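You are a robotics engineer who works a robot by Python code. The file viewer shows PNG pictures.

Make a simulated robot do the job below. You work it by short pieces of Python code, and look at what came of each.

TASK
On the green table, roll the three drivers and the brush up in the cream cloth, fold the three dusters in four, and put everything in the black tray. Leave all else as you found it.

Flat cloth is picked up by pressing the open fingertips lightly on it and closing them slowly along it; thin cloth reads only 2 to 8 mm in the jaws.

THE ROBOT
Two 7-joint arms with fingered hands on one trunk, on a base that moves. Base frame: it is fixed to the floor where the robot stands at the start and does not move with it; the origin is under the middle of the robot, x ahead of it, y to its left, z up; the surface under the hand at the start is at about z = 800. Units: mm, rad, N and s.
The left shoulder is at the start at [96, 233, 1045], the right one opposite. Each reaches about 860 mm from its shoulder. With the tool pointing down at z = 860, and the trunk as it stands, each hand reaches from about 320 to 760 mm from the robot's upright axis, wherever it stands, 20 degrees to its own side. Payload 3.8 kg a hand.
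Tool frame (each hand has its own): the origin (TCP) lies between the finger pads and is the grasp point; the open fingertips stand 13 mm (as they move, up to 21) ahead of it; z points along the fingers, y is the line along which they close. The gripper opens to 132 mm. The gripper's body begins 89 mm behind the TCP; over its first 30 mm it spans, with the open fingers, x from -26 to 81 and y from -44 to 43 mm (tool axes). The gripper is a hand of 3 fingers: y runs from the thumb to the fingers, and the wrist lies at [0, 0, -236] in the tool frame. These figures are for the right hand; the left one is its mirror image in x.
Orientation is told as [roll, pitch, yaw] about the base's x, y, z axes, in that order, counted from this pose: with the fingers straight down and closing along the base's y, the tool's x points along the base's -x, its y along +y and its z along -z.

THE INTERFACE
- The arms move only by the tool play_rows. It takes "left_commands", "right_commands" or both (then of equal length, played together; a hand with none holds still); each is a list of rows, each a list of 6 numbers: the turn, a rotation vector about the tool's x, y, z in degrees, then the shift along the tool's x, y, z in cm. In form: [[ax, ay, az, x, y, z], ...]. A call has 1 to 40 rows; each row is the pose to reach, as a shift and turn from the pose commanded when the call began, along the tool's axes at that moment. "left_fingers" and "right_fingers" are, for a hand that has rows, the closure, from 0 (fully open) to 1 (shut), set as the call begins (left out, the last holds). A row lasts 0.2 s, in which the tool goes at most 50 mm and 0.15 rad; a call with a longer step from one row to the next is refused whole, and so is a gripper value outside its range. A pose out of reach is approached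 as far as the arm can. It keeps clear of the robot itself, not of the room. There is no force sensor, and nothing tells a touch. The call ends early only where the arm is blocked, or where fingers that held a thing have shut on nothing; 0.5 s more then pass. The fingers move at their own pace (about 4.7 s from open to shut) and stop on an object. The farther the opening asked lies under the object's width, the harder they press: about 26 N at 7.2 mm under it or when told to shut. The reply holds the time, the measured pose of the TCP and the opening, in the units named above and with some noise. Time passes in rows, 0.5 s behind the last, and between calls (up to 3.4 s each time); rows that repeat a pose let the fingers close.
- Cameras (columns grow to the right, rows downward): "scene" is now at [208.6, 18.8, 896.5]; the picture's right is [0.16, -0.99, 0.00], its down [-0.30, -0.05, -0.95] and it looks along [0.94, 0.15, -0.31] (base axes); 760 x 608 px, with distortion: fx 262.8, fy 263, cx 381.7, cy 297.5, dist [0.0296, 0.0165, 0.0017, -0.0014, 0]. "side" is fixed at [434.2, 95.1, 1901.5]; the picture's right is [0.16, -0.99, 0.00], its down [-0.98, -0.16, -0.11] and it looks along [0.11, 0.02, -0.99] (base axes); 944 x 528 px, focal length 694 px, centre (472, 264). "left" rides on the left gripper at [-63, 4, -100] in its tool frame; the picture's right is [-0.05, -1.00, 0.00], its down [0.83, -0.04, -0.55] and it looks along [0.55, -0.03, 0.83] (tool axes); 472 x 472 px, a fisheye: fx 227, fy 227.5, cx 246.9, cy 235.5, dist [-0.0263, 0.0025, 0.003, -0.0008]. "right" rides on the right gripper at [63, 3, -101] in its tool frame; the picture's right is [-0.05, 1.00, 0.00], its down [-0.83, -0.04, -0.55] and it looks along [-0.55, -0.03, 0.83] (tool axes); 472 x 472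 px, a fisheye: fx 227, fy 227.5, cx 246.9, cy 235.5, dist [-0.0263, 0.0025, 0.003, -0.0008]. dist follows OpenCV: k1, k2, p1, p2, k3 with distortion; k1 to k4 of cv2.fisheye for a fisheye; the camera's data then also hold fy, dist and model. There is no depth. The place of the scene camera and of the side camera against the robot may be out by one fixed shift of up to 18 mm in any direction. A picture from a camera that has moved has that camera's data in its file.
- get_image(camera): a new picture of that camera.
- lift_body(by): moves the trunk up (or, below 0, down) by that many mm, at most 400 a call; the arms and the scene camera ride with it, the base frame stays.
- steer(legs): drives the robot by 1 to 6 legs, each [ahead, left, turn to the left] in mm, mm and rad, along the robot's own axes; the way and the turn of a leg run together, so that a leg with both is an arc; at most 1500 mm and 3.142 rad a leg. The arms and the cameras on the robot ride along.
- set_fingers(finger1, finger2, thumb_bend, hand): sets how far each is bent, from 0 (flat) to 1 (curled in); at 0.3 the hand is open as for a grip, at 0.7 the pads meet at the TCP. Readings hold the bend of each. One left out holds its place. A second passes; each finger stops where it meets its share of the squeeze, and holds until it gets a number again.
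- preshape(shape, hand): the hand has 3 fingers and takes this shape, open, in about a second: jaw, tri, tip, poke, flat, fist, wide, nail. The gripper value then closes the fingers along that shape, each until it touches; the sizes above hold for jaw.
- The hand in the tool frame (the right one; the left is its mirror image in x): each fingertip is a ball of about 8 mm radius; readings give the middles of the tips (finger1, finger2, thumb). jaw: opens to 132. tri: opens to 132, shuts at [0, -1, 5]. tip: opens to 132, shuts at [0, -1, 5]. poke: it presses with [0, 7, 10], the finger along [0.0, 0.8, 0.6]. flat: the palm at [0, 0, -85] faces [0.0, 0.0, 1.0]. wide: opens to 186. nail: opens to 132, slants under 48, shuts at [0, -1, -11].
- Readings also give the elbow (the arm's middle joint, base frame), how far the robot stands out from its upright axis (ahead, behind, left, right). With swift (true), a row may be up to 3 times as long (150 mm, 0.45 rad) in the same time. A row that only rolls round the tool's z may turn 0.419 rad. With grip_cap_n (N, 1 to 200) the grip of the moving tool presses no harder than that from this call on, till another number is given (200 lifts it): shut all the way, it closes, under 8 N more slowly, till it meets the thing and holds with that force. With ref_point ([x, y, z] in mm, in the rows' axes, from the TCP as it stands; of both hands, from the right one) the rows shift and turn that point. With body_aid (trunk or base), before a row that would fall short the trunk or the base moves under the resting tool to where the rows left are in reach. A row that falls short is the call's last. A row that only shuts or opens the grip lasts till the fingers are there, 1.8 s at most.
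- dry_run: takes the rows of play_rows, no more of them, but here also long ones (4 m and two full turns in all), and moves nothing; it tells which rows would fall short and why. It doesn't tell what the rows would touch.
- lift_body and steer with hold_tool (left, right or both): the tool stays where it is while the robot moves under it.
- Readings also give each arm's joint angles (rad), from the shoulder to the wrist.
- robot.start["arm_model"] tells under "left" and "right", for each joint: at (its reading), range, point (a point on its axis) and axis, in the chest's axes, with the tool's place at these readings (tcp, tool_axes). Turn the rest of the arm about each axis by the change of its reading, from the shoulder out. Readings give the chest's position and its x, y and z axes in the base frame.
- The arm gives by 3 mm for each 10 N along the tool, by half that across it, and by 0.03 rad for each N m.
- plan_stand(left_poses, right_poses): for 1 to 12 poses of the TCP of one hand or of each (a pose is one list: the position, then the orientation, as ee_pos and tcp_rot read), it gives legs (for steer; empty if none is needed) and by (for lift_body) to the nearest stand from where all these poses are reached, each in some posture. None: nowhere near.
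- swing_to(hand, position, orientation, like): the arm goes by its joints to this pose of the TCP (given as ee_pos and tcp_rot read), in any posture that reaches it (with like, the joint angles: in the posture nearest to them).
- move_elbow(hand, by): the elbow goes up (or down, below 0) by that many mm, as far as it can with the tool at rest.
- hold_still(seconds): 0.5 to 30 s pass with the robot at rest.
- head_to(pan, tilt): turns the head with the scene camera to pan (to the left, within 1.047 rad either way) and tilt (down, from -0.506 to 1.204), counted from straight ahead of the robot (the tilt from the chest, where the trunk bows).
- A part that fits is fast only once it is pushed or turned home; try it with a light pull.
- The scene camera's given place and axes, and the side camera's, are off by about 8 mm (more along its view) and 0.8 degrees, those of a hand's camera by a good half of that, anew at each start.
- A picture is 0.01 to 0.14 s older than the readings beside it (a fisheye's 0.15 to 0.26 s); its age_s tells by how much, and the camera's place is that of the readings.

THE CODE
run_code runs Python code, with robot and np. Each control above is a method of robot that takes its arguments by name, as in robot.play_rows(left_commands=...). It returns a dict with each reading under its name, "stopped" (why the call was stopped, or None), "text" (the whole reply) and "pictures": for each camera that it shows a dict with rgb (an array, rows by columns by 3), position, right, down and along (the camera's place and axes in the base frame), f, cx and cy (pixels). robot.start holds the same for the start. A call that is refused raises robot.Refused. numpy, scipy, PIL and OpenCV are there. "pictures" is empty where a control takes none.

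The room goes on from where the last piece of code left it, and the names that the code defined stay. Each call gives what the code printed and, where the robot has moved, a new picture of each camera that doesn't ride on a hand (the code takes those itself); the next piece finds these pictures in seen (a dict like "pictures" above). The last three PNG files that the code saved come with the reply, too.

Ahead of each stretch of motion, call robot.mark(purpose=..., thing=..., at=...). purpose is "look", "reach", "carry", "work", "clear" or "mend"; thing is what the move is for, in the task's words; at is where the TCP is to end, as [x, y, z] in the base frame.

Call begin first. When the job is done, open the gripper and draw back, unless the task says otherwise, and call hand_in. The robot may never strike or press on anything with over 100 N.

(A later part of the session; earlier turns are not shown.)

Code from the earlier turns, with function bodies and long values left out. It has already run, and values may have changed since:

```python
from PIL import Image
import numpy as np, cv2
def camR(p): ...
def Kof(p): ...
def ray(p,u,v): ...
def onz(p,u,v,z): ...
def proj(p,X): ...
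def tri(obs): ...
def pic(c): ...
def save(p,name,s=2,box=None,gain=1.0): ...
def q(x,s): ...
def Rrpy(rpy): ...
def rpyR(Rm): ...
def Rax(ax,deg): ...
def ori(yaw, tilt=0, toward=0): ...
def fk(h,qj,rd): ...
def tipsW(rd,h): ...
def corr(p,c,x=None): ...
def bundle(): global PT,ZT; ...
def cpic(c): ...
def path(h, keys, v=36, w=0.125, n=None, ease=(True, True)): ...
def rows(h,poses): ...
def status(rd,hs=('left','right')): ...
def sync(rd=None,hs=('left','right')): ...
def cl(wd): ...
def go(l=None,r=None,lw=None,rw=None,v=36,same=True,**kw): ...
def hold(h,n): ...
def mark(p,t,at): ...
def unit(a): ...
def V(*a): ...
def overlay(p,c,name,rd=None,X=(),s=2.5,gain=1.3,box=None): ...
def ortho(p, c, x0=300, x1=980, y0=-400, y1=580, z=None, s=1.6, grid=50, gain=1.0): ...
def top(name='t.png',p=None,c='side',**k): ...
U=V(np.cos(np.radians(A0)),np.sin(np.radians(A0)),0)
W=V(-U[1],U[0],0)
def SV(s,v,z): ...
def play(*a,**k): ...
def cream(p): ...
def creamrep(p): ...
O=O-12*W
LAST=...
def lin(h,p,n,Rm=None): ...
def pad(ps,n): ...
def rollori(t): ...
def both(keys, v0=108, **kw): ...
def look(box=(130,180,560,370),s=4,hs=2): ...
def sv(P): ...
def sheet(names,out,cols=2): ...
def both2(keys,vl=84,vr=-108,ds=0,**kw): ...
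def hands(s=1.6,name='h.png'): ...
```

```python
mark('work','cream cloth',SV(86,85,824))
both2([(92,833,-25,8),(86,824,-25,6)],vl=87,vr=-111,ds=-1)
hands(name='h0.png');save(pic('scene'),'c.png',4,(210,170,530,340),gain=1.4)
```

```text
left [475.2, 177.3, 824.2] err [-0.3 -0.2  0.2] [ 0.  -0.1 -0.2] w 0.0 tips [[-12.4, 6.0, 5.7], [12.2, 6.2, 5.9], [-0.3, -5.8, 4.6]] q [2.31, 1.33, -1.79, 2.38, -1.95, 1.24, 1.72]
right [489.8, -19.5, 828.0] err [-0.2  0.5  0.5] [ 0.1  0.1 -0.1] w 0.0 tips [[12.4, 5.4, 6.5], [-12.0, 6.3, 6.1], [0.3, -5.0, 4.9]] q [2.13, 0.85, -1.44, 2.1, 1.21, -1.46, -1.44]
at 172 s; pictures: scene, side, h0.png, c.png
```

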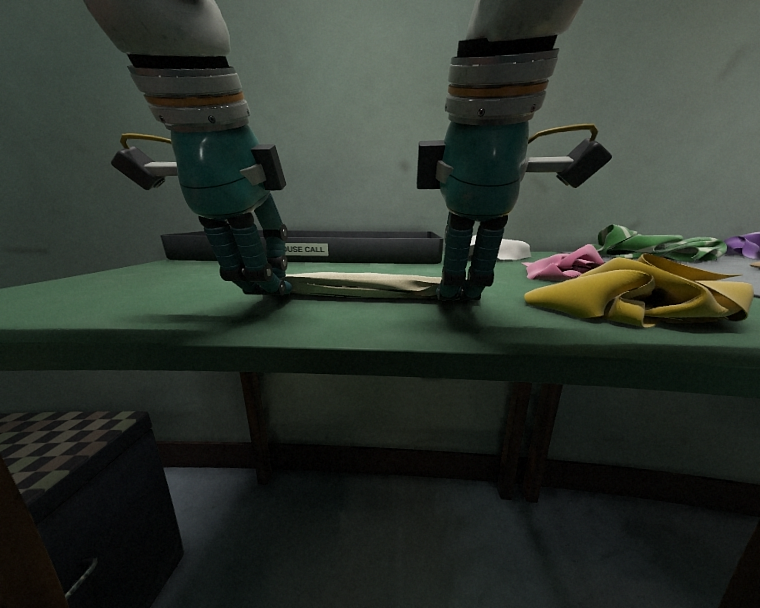

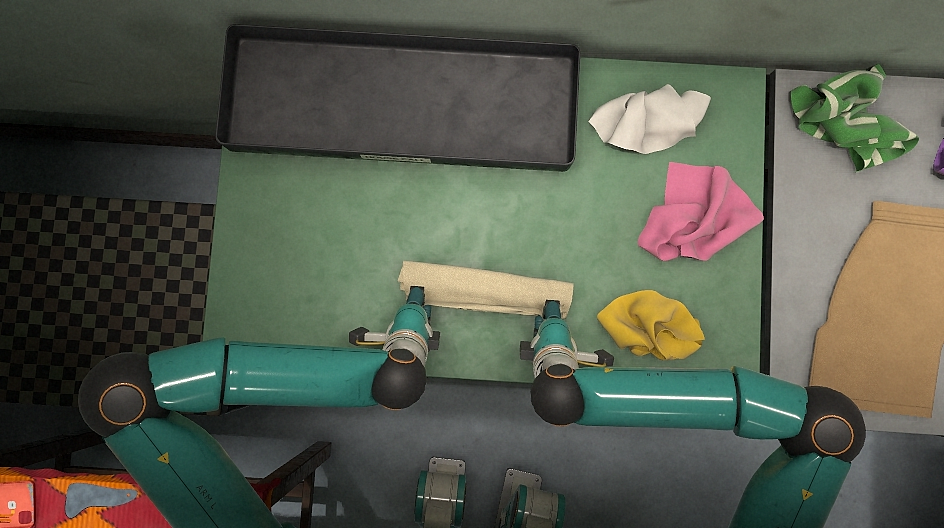

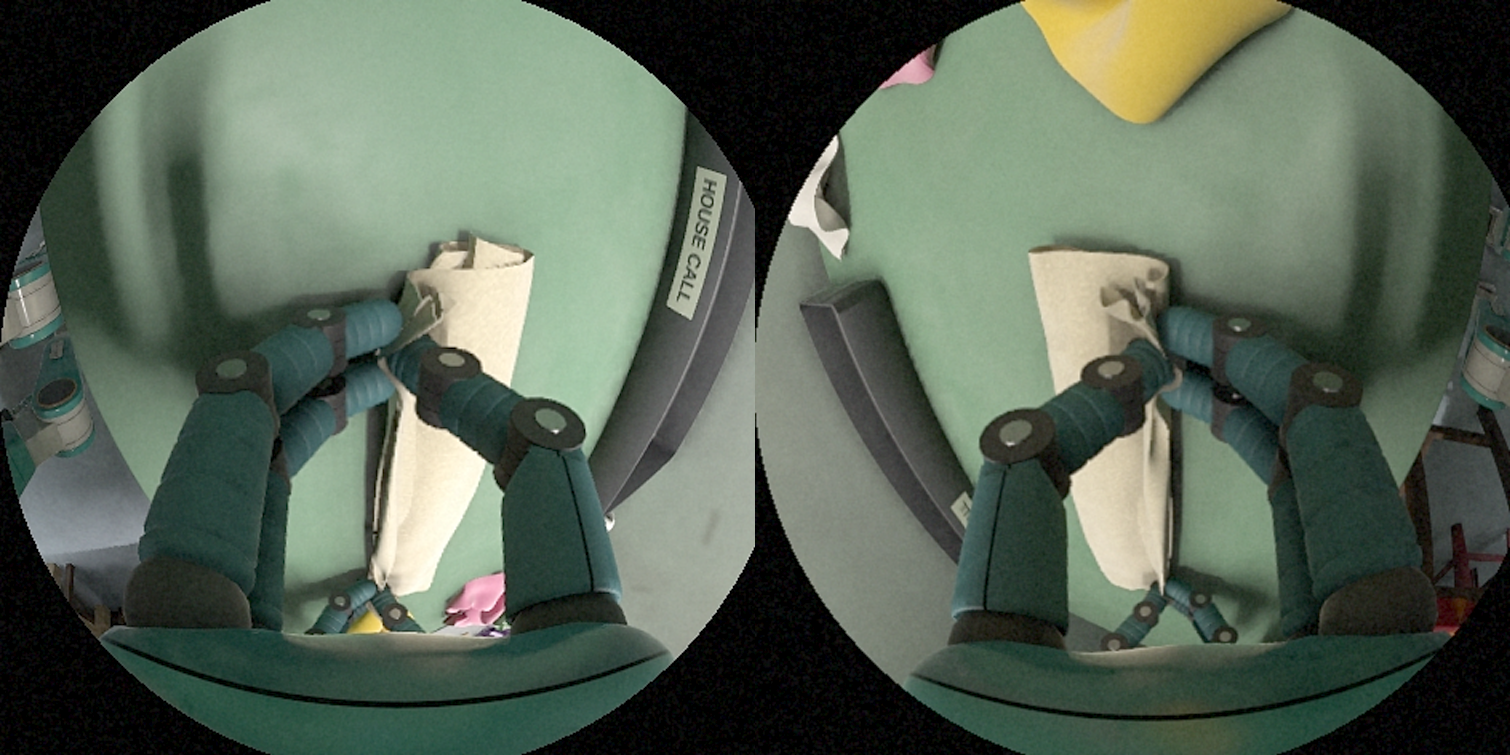

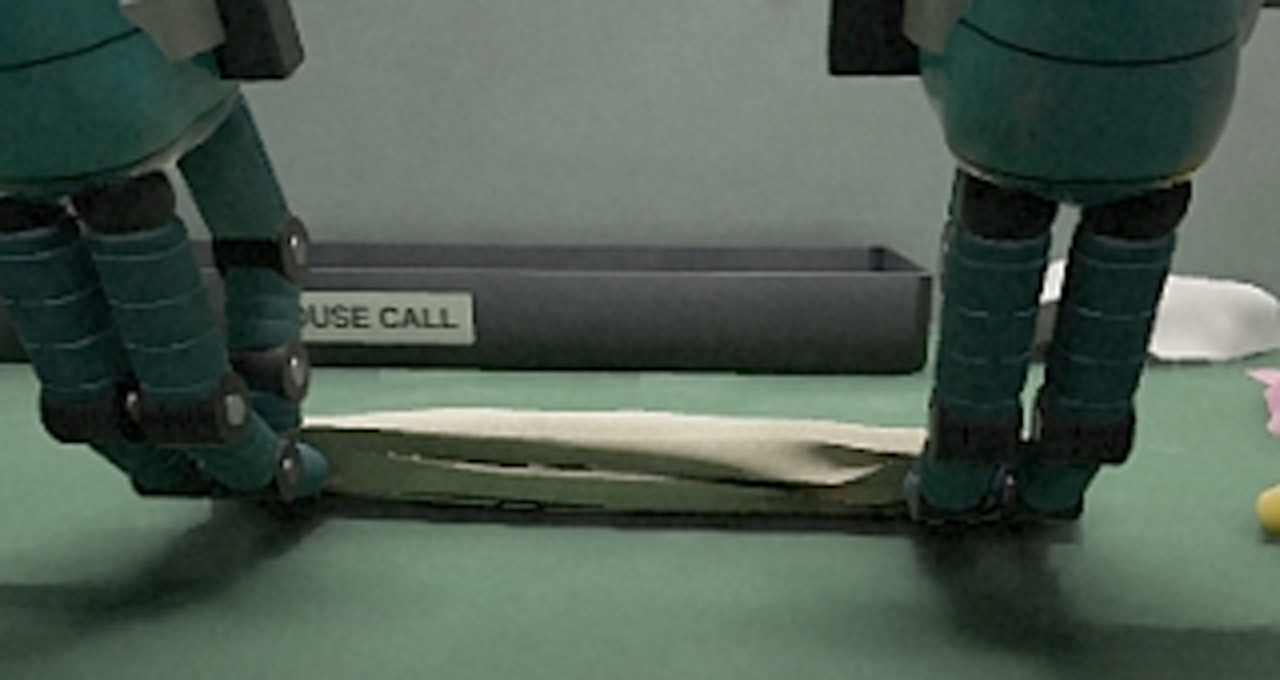

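```python
mark('clear','cream cloth',SV(70,85,830))
both2([(78,826,-22,2.7),(70,830,-16,2.7)],vl=87,vr=-111,ds=-1,lw=32,rw=32)
hands(name='h0.png');save(pic('scene'),'c.png',4,(190,170,540,340),gain=1.4)
```

```text
left [459.4, 176.1, 829.5] err [-0.1 -0.2 -0.5] [-0.1  0.1  0.1] w 32.8 tips [[-11.1, 24.3, 4.7], [12.1, 23.7, 5.2], [-0.2, -25.1, 3.8]] q [2.33, 1.34, -1.76, 2.31, -1.7, 1.24, 1.58]
right [474.3, -21.1, 833.5] err [0.3 0.1 0. ] [-0.2  0.1 -0.1] w 32.2 tips [[12.6, 23.7, 4.5], [-11.9, 23.5, 4.7], [-0.2, -25.9, 4.1]] q [2.13, 0.85, -1.4, 2.04, 1.4, -1.48, -1.54]
at 174 s; pictures: scene, side, h0.png, c.png
```

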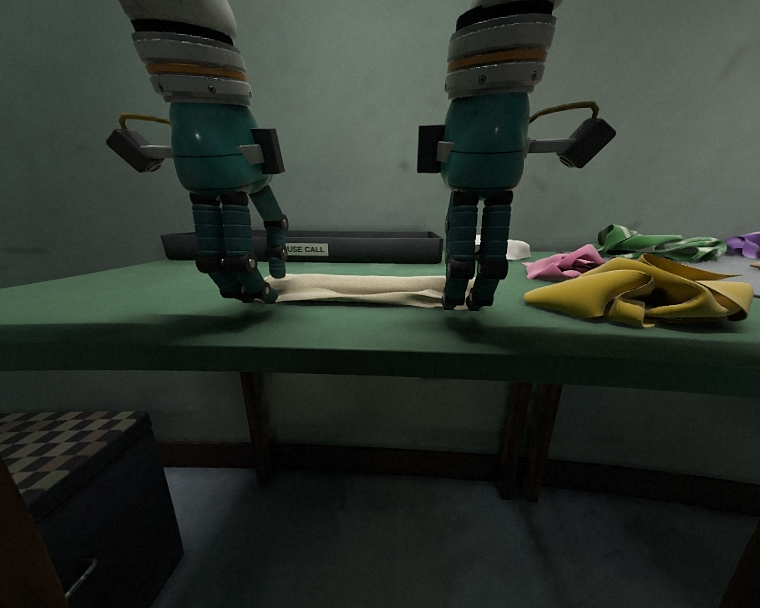

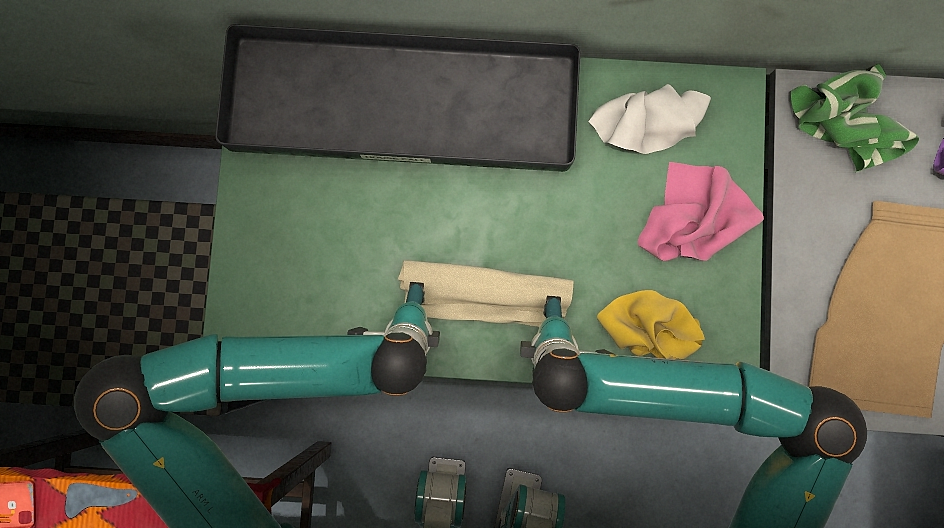

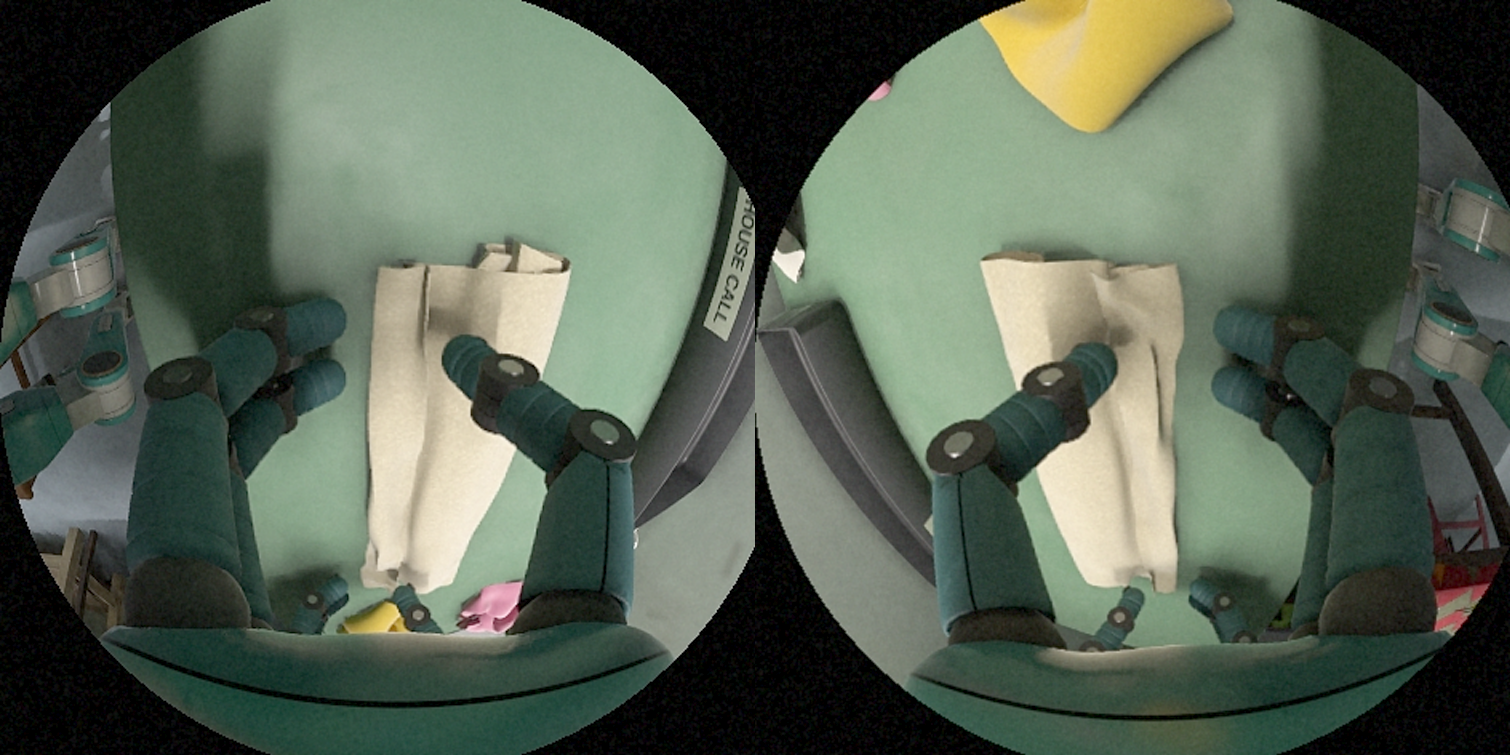

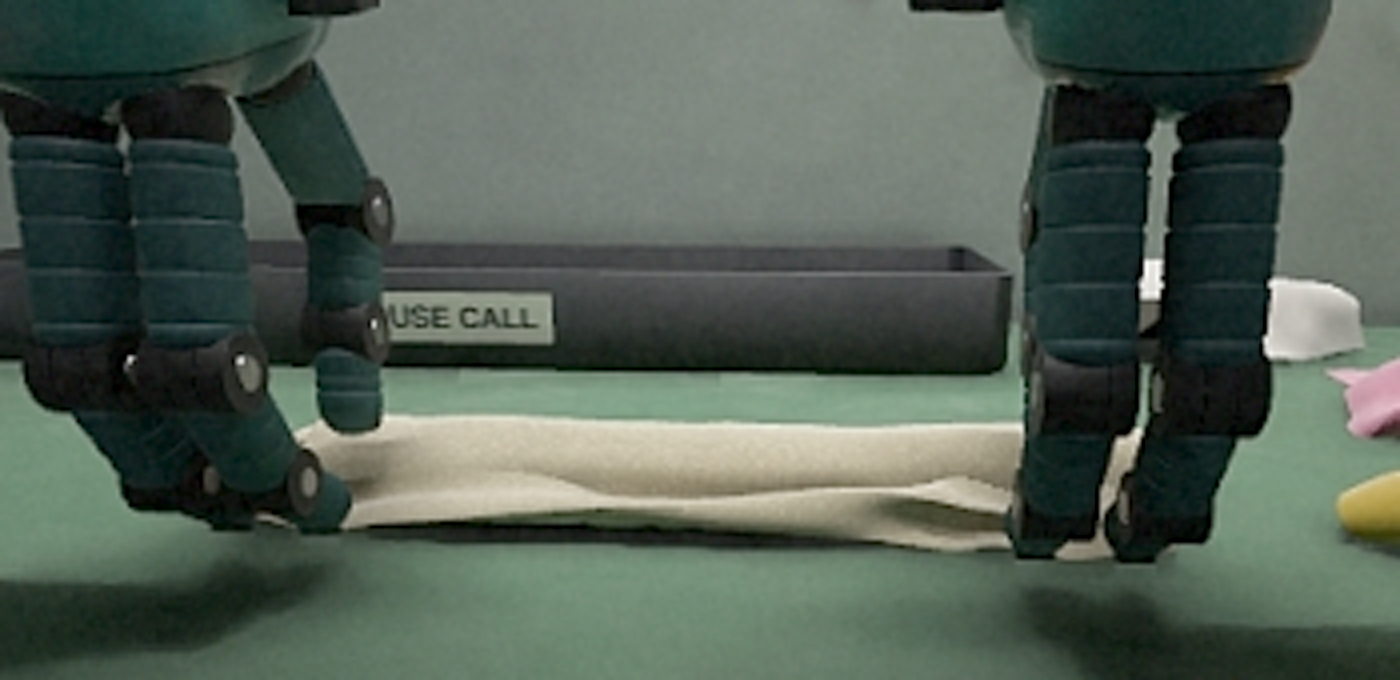

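```python
top('t.png',x0=400,x1=600,y0=-100,y1=260,s=4,z=ZT+12,grid=20)
pl=cpic('left');pr=cpic('right')
def orth(p,c,s0=40,s1=180,v0=-160,v1=140,z=ZT+10,s=4,gain=1.3):
    pc=corr(p,c);ss=s1-(np.arange(int((s1-s0)*s))+.5)/s;vs=v1-(np.arange(int((v1-v0)*s))+.5)/s
    S,Vv=np.meshgrid(ss,vs,indexing='ij');P=O+S.ravel()[:,None]*U+Vv.ravel()[:,None]*W+V(0,0,z)
    uv=proj(pc,P).astype(np.float32);a=cv2.remap(p['rgb'],uv[:,0].reshape(S.shape),uv[:,1].reshape(S.shape),cv2.INTER_CUBIC)
    a=np.clip(255*(a/255.)**(1/gain),0,255).astype(np.uint8)
    for x in range(s0,s1,20):
        cv2.putText(a,str(x),(2,int((s1-x)*s)+4),0,.45,(255,255,0),1)
        for y in range(v0,v1,20): cv2.drawMarker(a,(int((v1-y)*s),int((s1-x)*s)),(0,255,255),cv2.MARKER_CROSS,7,1)
    for y in range(v0,v1,20): cv2.putText(a,str(y),(int((v1-y)*s)-14,12),0,.45,(255,255,0),1)
    return a
Image.fromarray(np.vstack([orth(pic('left'),'left'),orth(pic('right'),'right')])).save('h.png')
Image.fromarray(orth(pic('side'),'side',gain=1)).save('t.png')
```

```text
at 174 s; pictures: h.png, t.png
```

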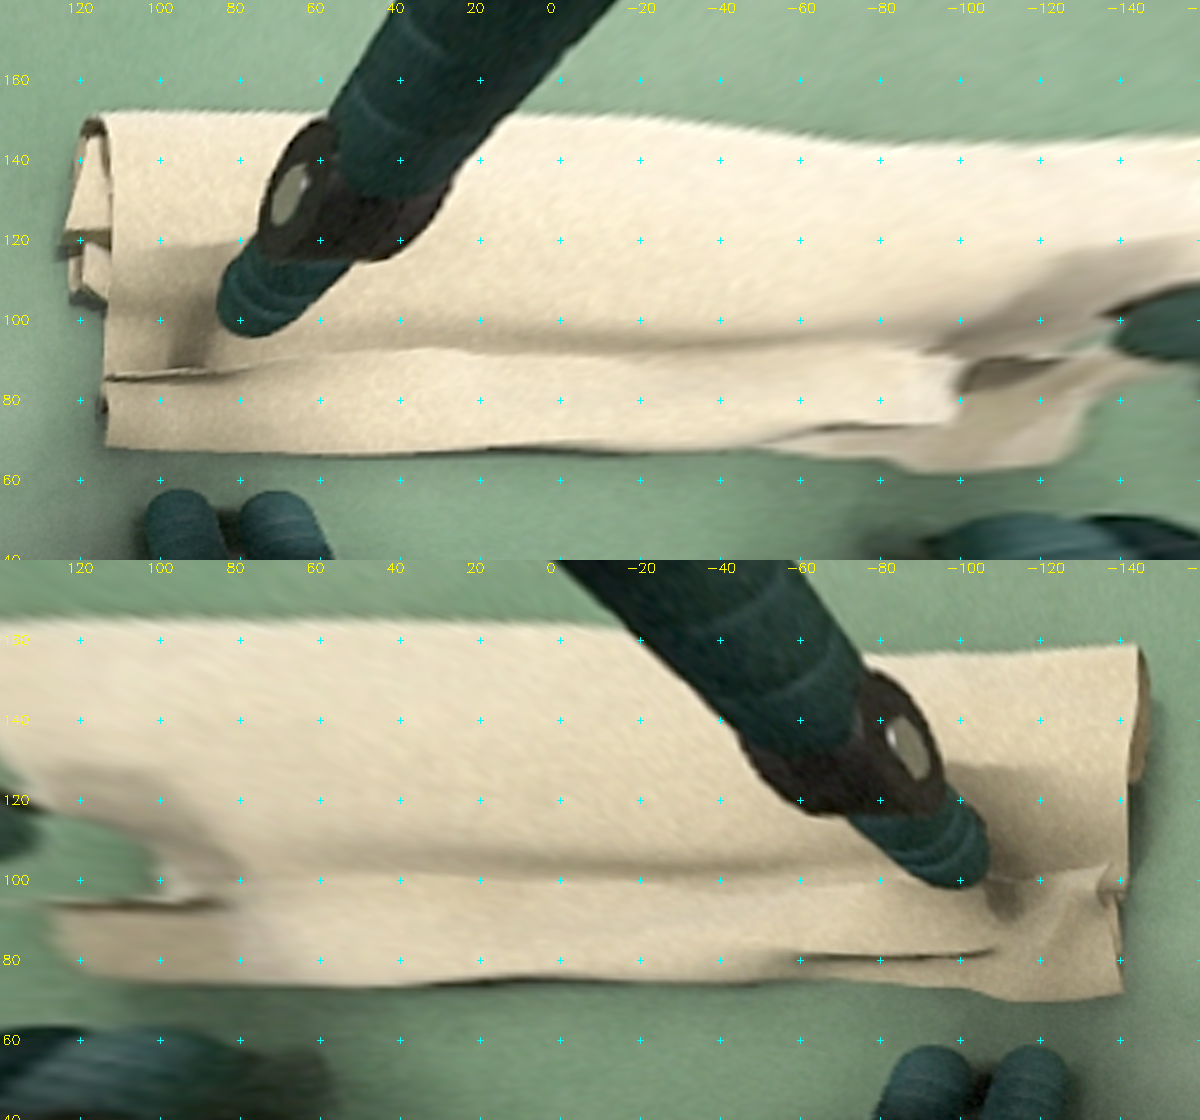

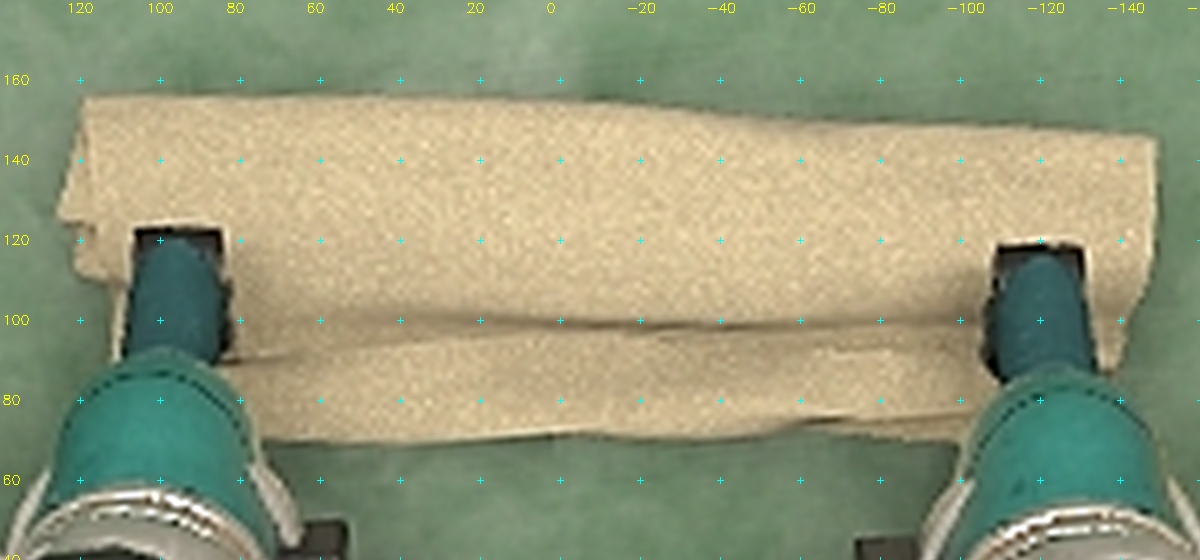

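```python
print({k:v for k,v in LAST.items() if k not in('pictures','text')})
pc=cpic('scene')
def ons(pc,u,v,s):
    o,d=ray(pc,u,v);t=(s-(o-O)@U)/(d@U);return sv(o+t*d)
for (u,v,s) in [(700,421,125),(450,417,125),(950,426,125),(700,497,95),(500,472,93),(950,480,93),(620,510,70),(620,528,70),(700,545,70)]:
    print(u,v,ons(pc,190+u/4-.4,170+v/4-.4,s))
def rpy(R): return [float(x) for x in rpyR(R)]
for t in (-10,-20,-30):
    o=robot.plan_stand(left_poses=[[800,190,830]+rpy(rollori(t)),[830,190,930]+rpy(rollori(t))],right_poses=[[808,80,830]+rpy(rollori(t)),[838,80,930]+rpy(rollori(t))]);print(t,o['text'][:300])
save(pic('side'),'s.png',2,(0,300,944,528),gain=1.6)
```

```text
{'stopped': None, 'clock': 173.6, 'left_ee_pos': [459.4, 176.1, 829.5], 'left_tcp_rot': [-0.277, 0.002, 1.651], 'left_grip_width': 32.8, 'left_shape': 'jaw', 'left_bend': [0.6, 0.6, 0.6], 'left_fingertips': [[-11.1, 24.3, 4.7], [12.1, 23.7, 5.2], [-0.2, -25.1, 3.8]], 'left_joint angles': [2.33, 1.335, -1.756, 2.311, -1.703, 1.237, 1.576], 'left_elbow': [318.0, 446.1, 1145.9], 'right_ee_pos': [474.3, -21.1, 833.5], 'right_tcp_rot': [-0.277, 0.003, 1.647], 'right_grip_width': 32.2, 'right_shape': 'jaw', 'right_bend': [0.6, 0.6, 0.6], 'right_fingertips': [[12.6, 23.7, 4.5], [-11.9, 23.5, 4.7], [-0.2, -25.9, 4.1]], 'right_joint angles': [2.135, 0.848, -1.398, 2.035, 1.405, -1.477, -1.541], 'right_elbow': [404.0, -323.0, 1088.2], "left joints allow a turn about the tool's z of": [4.538, -1.396], "right joints allow a turn about the tool's z of": [4.712, -1.396], 'trunk travel left (down, up)': [-336.0, 146.0], 'robot x, y, heading': [1.2, -0.8, 0.001], 'stands out': [530.0, 280.0, 520.0, 380.0], 'chest position': [49.6, 0.0, 1034.7], 'chest axes': [[0.8641, 0.0, -0.5034], [0.0, 1.0, 0.0], [0.5034, 0.0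, 0.8641]], 'head pan, tilt': [0.157, 0.311]}
700 421 [125.   -9.6 826.2]
450 417 [125.   70.1 825.8]
950 426 [125.  -87.1 826.3]
700 497 [ 95.  -13.5 810.8]
500 472 [ 93.   44.3 817.4]
950 480 [ 93.  -84.8 818.3]
620 510 [ 70.    4.5 814.4]
620 528 [ 70.    4.7 809.3]
700 545 [ 70.  -16.9 805.1]
-10 legs: [[300.0, 75.0, 0.0]]
by: 100.0
-20 legs: [[225.0, 75.0, 0.0]]
by: 0.0
-30 legs: [[225.0, 75.0, 0.0]]
by: 0.0
at 174 s; pictures: scene, side, s.png
```

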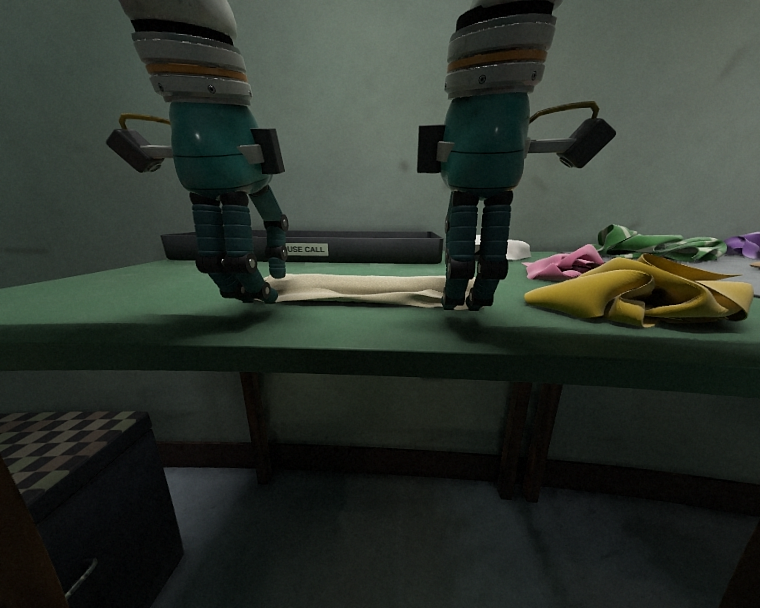

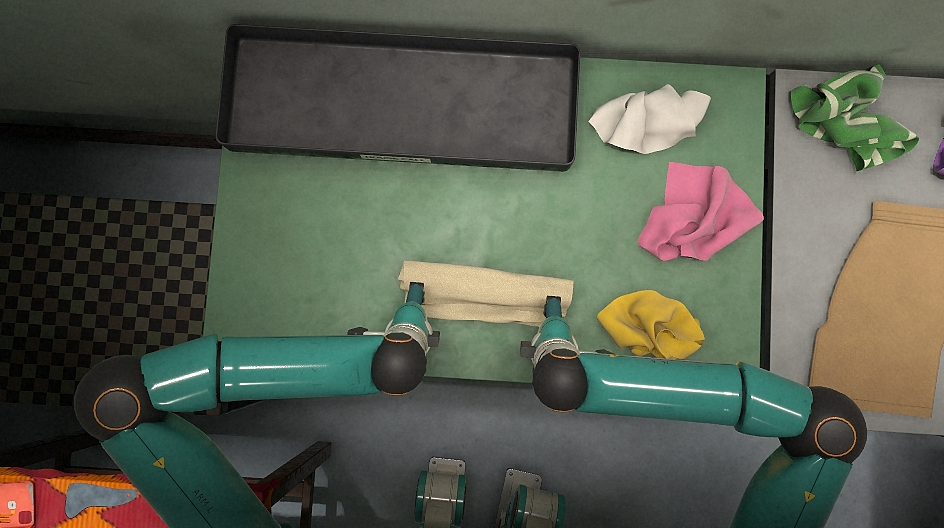

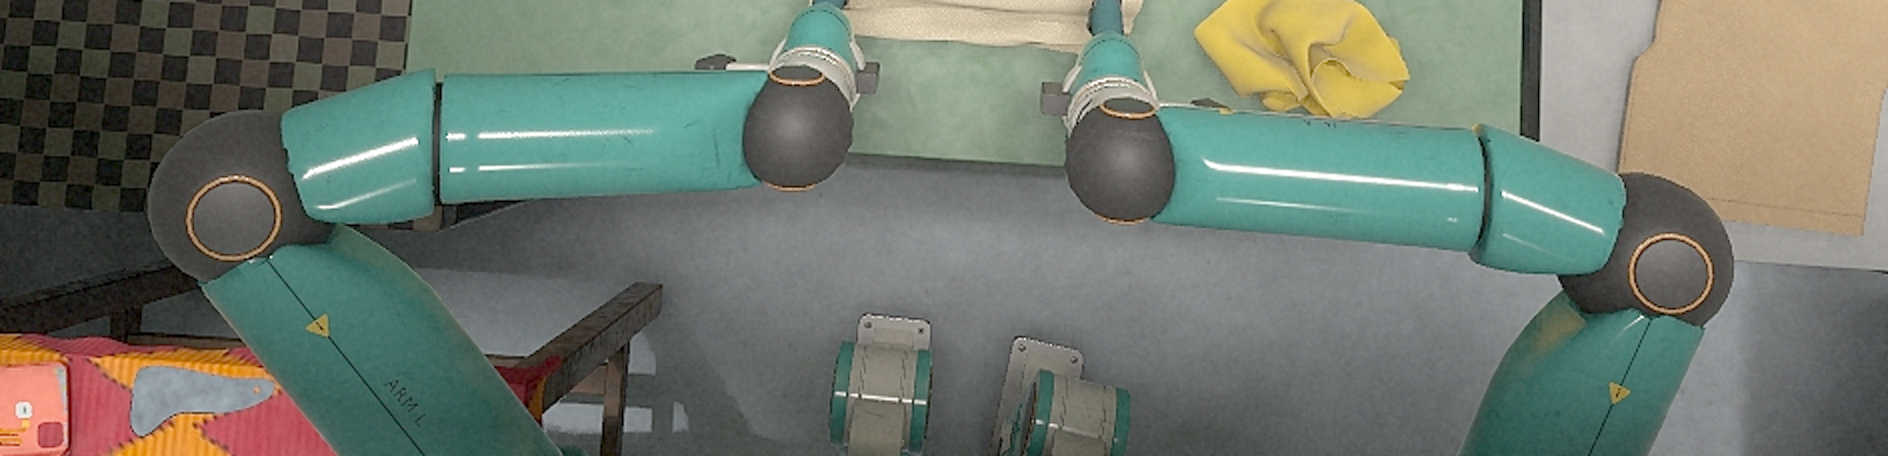

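```python
mark('reach','rolled cream cloth',SV(125,45,843))
go(l=[(SV(85,76,846),rollori(-10),14),(SV(115,54,850),rollori(-2),14),(SV(125,45,843),rollori(2),10)],
   r=[(SV(85,-99,849.5),rollori(-10),14),(SV(116,-75,853.5),rollori(-2),14),(SV(126,-66,846.5),rollori(2),10)],lw=64,rw=64)
def sidex(c,h):
    return overlay(pic(c),c,c[0]+'.png',rd=LAST,s=2,gain=1.4,box=(60,60,420,400))
Image.fromarray(np.vstack([orth(pic('left'),'left'),orth(pic('right'),'right')])).save('o.png')
hands(name='h0.png');save(pic('scene'),'c.png',4,(190,170,540,340),gain=1.4)
print([sv(t) for t in tipsW(LAST,'left')],[sv(t) for t in tipsW(LAST,'right')])
```

```text
left [517.4, 138.6, 842.8] err [-0.2 -0.1 -0.2] [-0.   0.   0.1] w 63.6 tips [[-12.1, 39.7, 5.0], [11.6, 40.3, 4.6], [0.0, -41.4, 4.3]] q [2.3, 1.09, -1.7, 1.76, -1.26, 1.35, 1.16]
right [527.2, 28.3, 846.8] err [-0.1  0.2  0.3] [-0.   0.   0.2] w 63.2 tips [[12.3, 39.7, 5.3], [-12.0, 39.8, 4.8], [0.1, -41.4, 3.6]] q [2.15, 0.6, -1.35, 1.4, 1.72, -1.58, -1.96]
[array([ 84.9,  56.9, 839.2]), array([ 84.3,  33.2, 839.6]), array([166. ,  45. , 837.1])] [array([ 86.1, -78.3, 842.9]), array([ 85.9, -54. , 843.4]), array([167.1, -65.8, 841.8])]
at 176 s; pictures: scene, side, o.png, h0.png, c.png
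```

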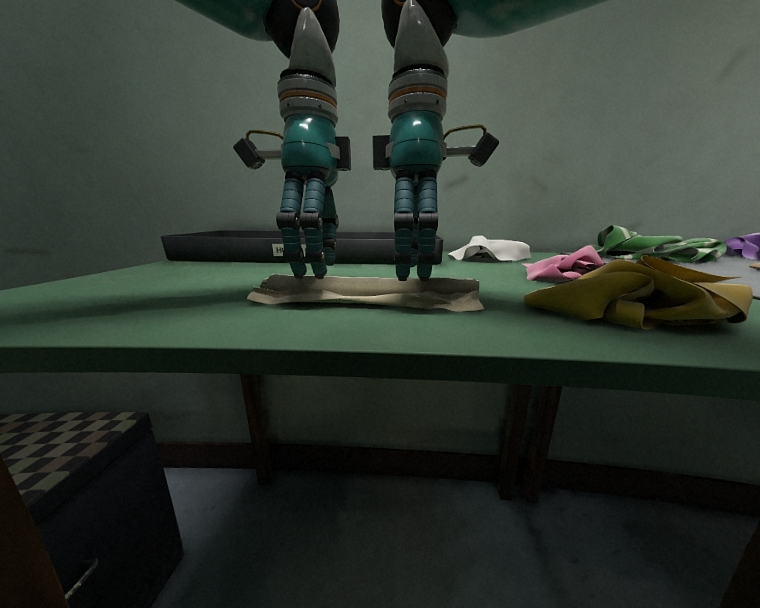

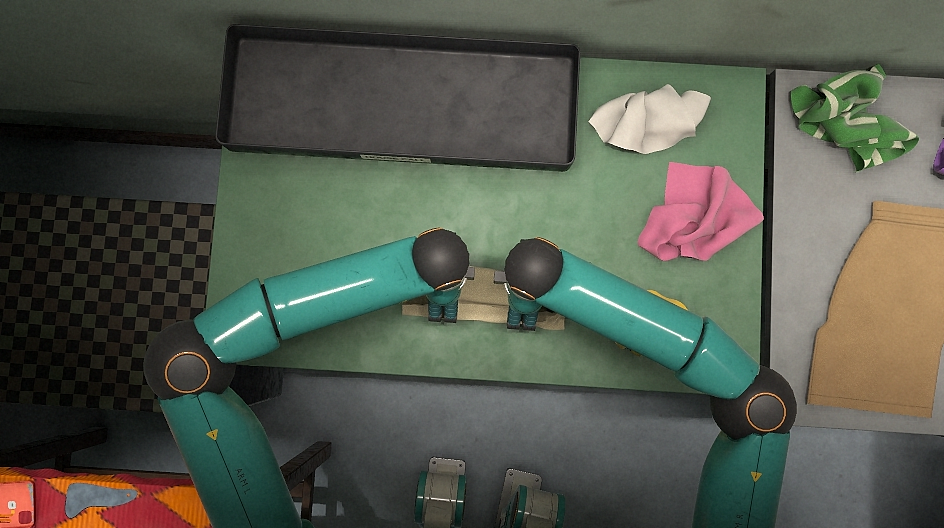

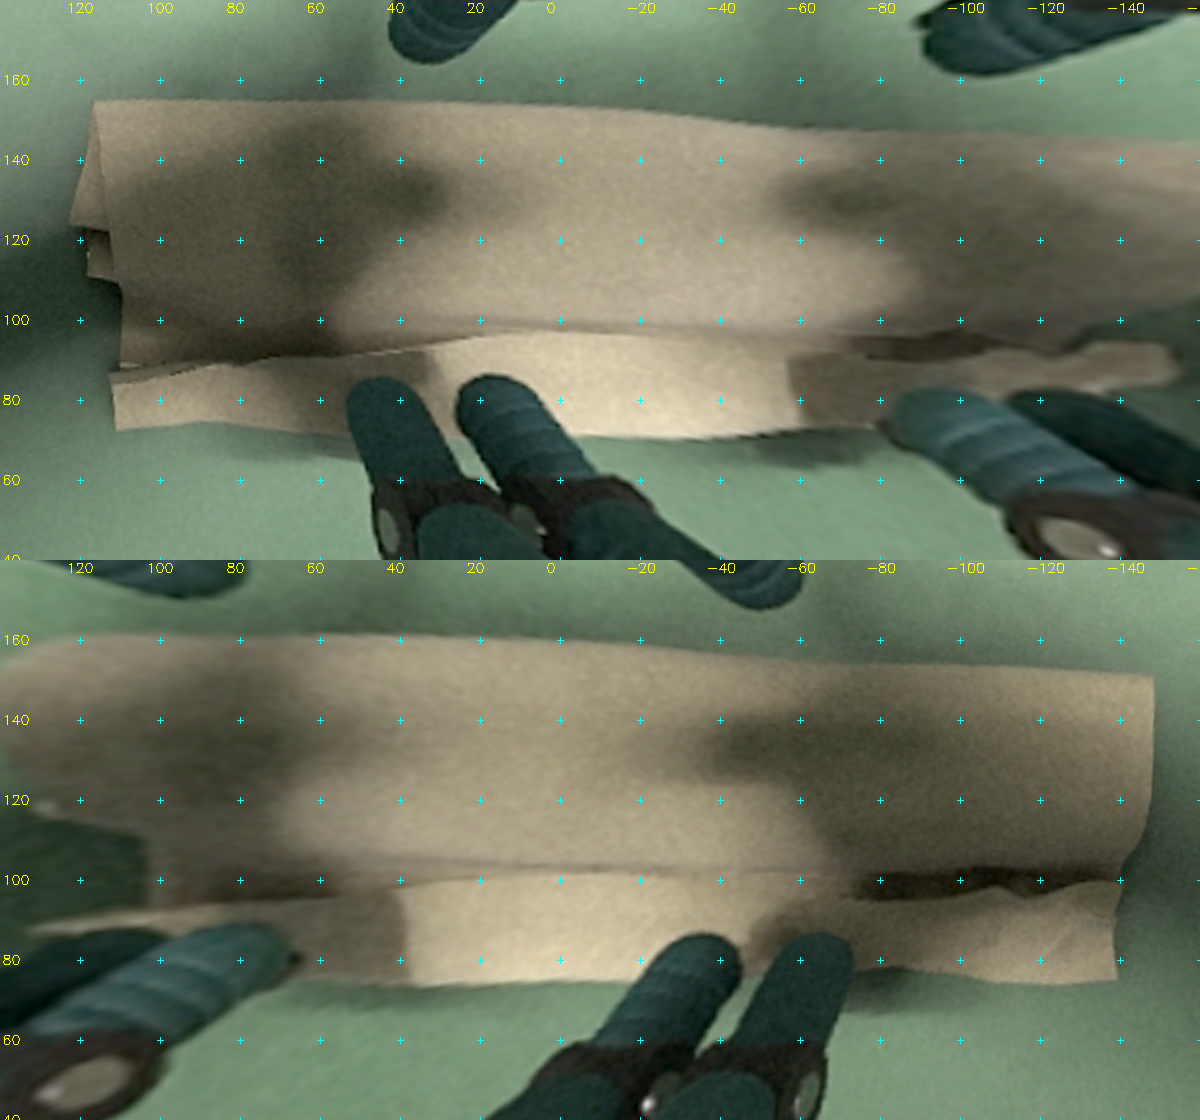

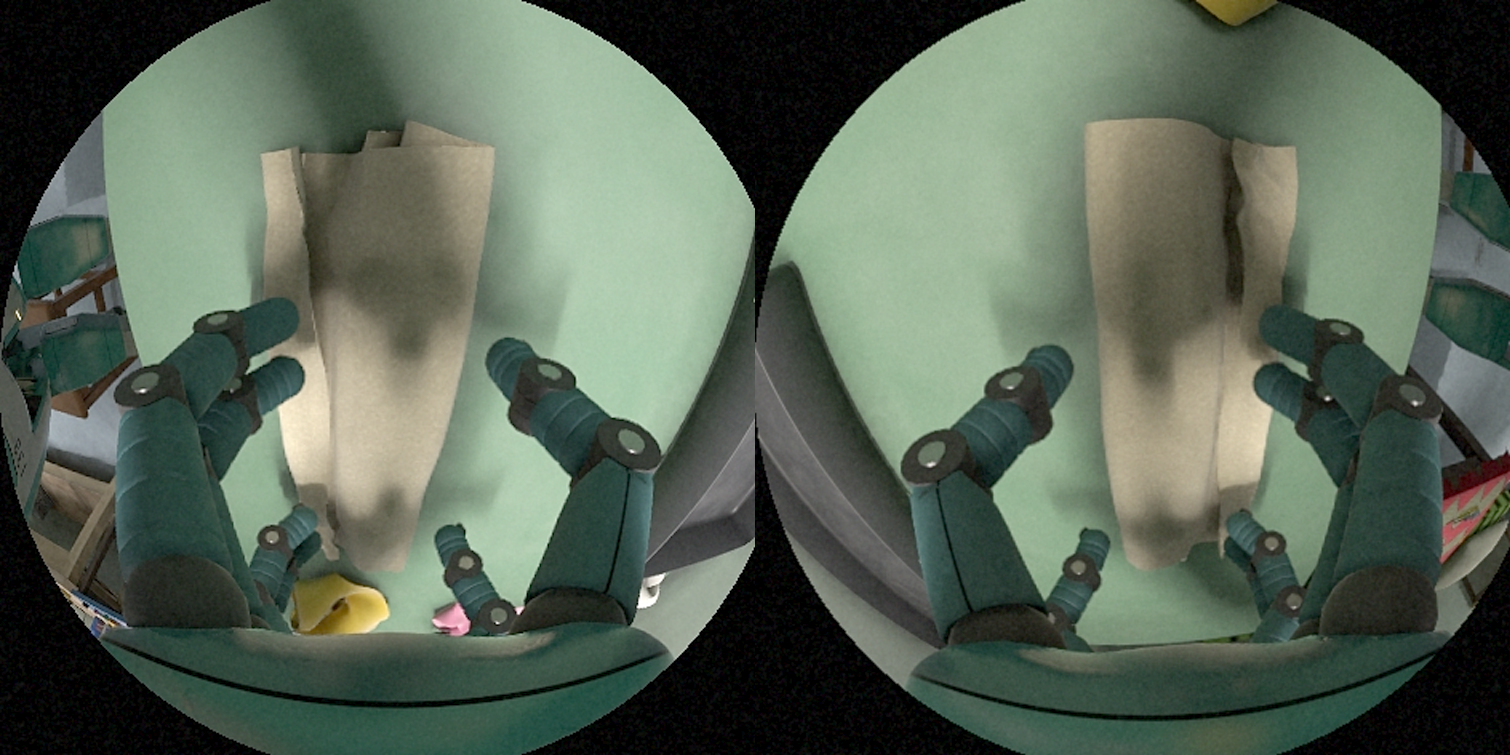

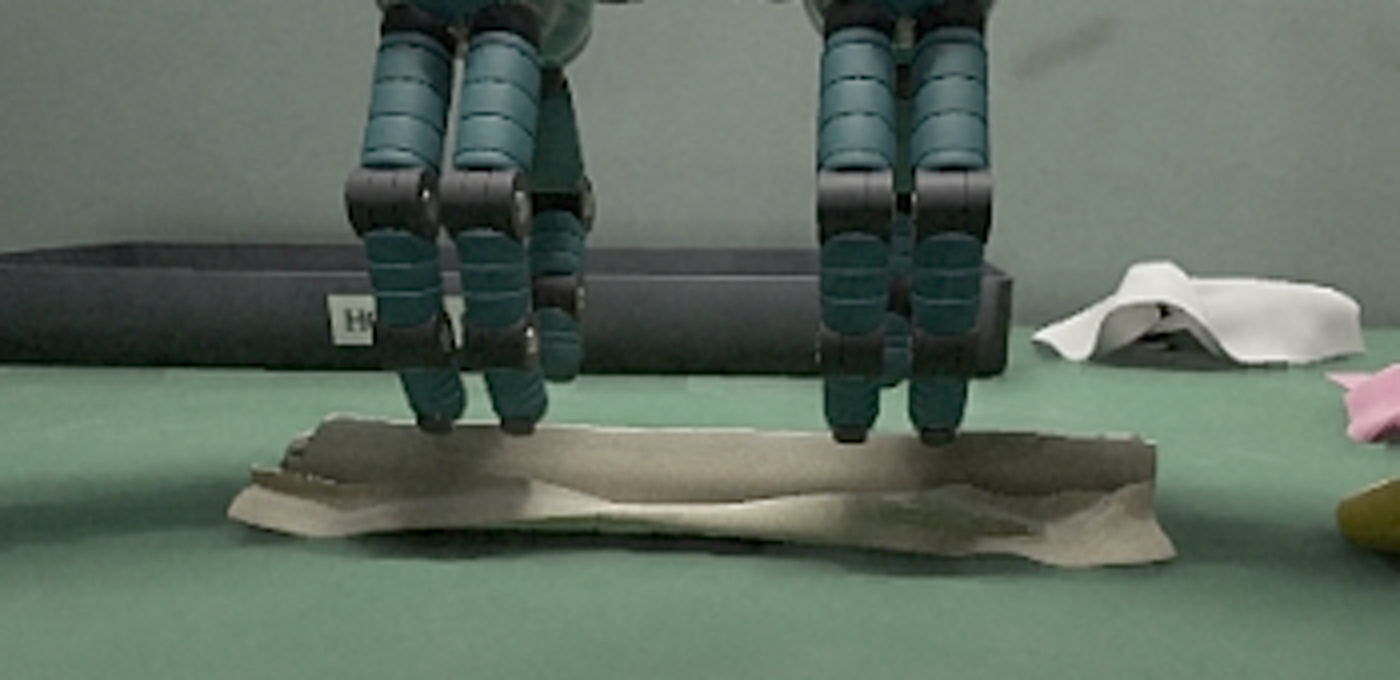

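```python
mark('reach','rolled cream cloth',SV(128,45,819))
go(l=[(SV(138,45,836),rollori(2),10),(SV(139,45,828),rollori(2),6),(SV(135,45,818.5),rollori(2),5)],
   r=[(SV(140,-66,839.5),rollori(2),10),(SV(141,-66,831.5),rollori(2),6),(SV(137,-66,822),rollori(2),5)],lw=60,rw=60)
hands(name='h0.png')
play(pad(lin('left',SV(128,45,818.5),3),3),pad(lin('right',SV(130,-66,822),3),3),lw=0,rw=0,grip_cap_n=12)
hands(name='h1.png');save(pic('scene'),'c.png',4,(190,170,540,340),gain=1.4)
```

```text
left [528.0, 139.4, 818.6] err [ 0.4 -0.1  0.1] [-0.   0.   0.1] w 59.8 tips [[-12.1, 38.3, 5.2], [12.0, 37.8, 5.1], [-0.4, -38.9, 3.3]] q [2.26, 1.06, -1.72, 1.72, -1.29, 1.31, 1.14]
right [538.2, 28.8, 822.4] err [-0.1 -0.2  0.4] [-0.   0.   0.2] w 59.8 tips [[11.6, 37.4, 4.5], [-12.7, 38.0, 4.6], [0.3, -38.5, 3.6]] q [2.12, 0.58, -1.36, 1.35, 1.68, -1.56, -1.99]
left [521.1, 138.5, 818.7] err [ 0.5 -0.4  0.2] [ 0.  -0.1  0.1] w 21.6 tips [[-11.9, 21.6, 5.8], [12.1, 22.5, 6.7], [0.2, -21.5, 4.8]] q [2.26, 1.07, -1.72, 1.75, -1.3, 1.31, 1.17]
right [531.8, 28.1, 822.5] err [ 0.5 -0.3  0.5] [ 0.  -0.1  0.1] w 21.2 tips [[11.5, 21.0, 6.5], [-12.8, 21.4, 5.8], [-0.4, -20.3, 4.5]] q [2.11, 0.59, -1.36, 1.38, 1.68, -1.56, -1.97]
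at 182 s; pictures: scene, side, h0.png, h1.png, c.png
```

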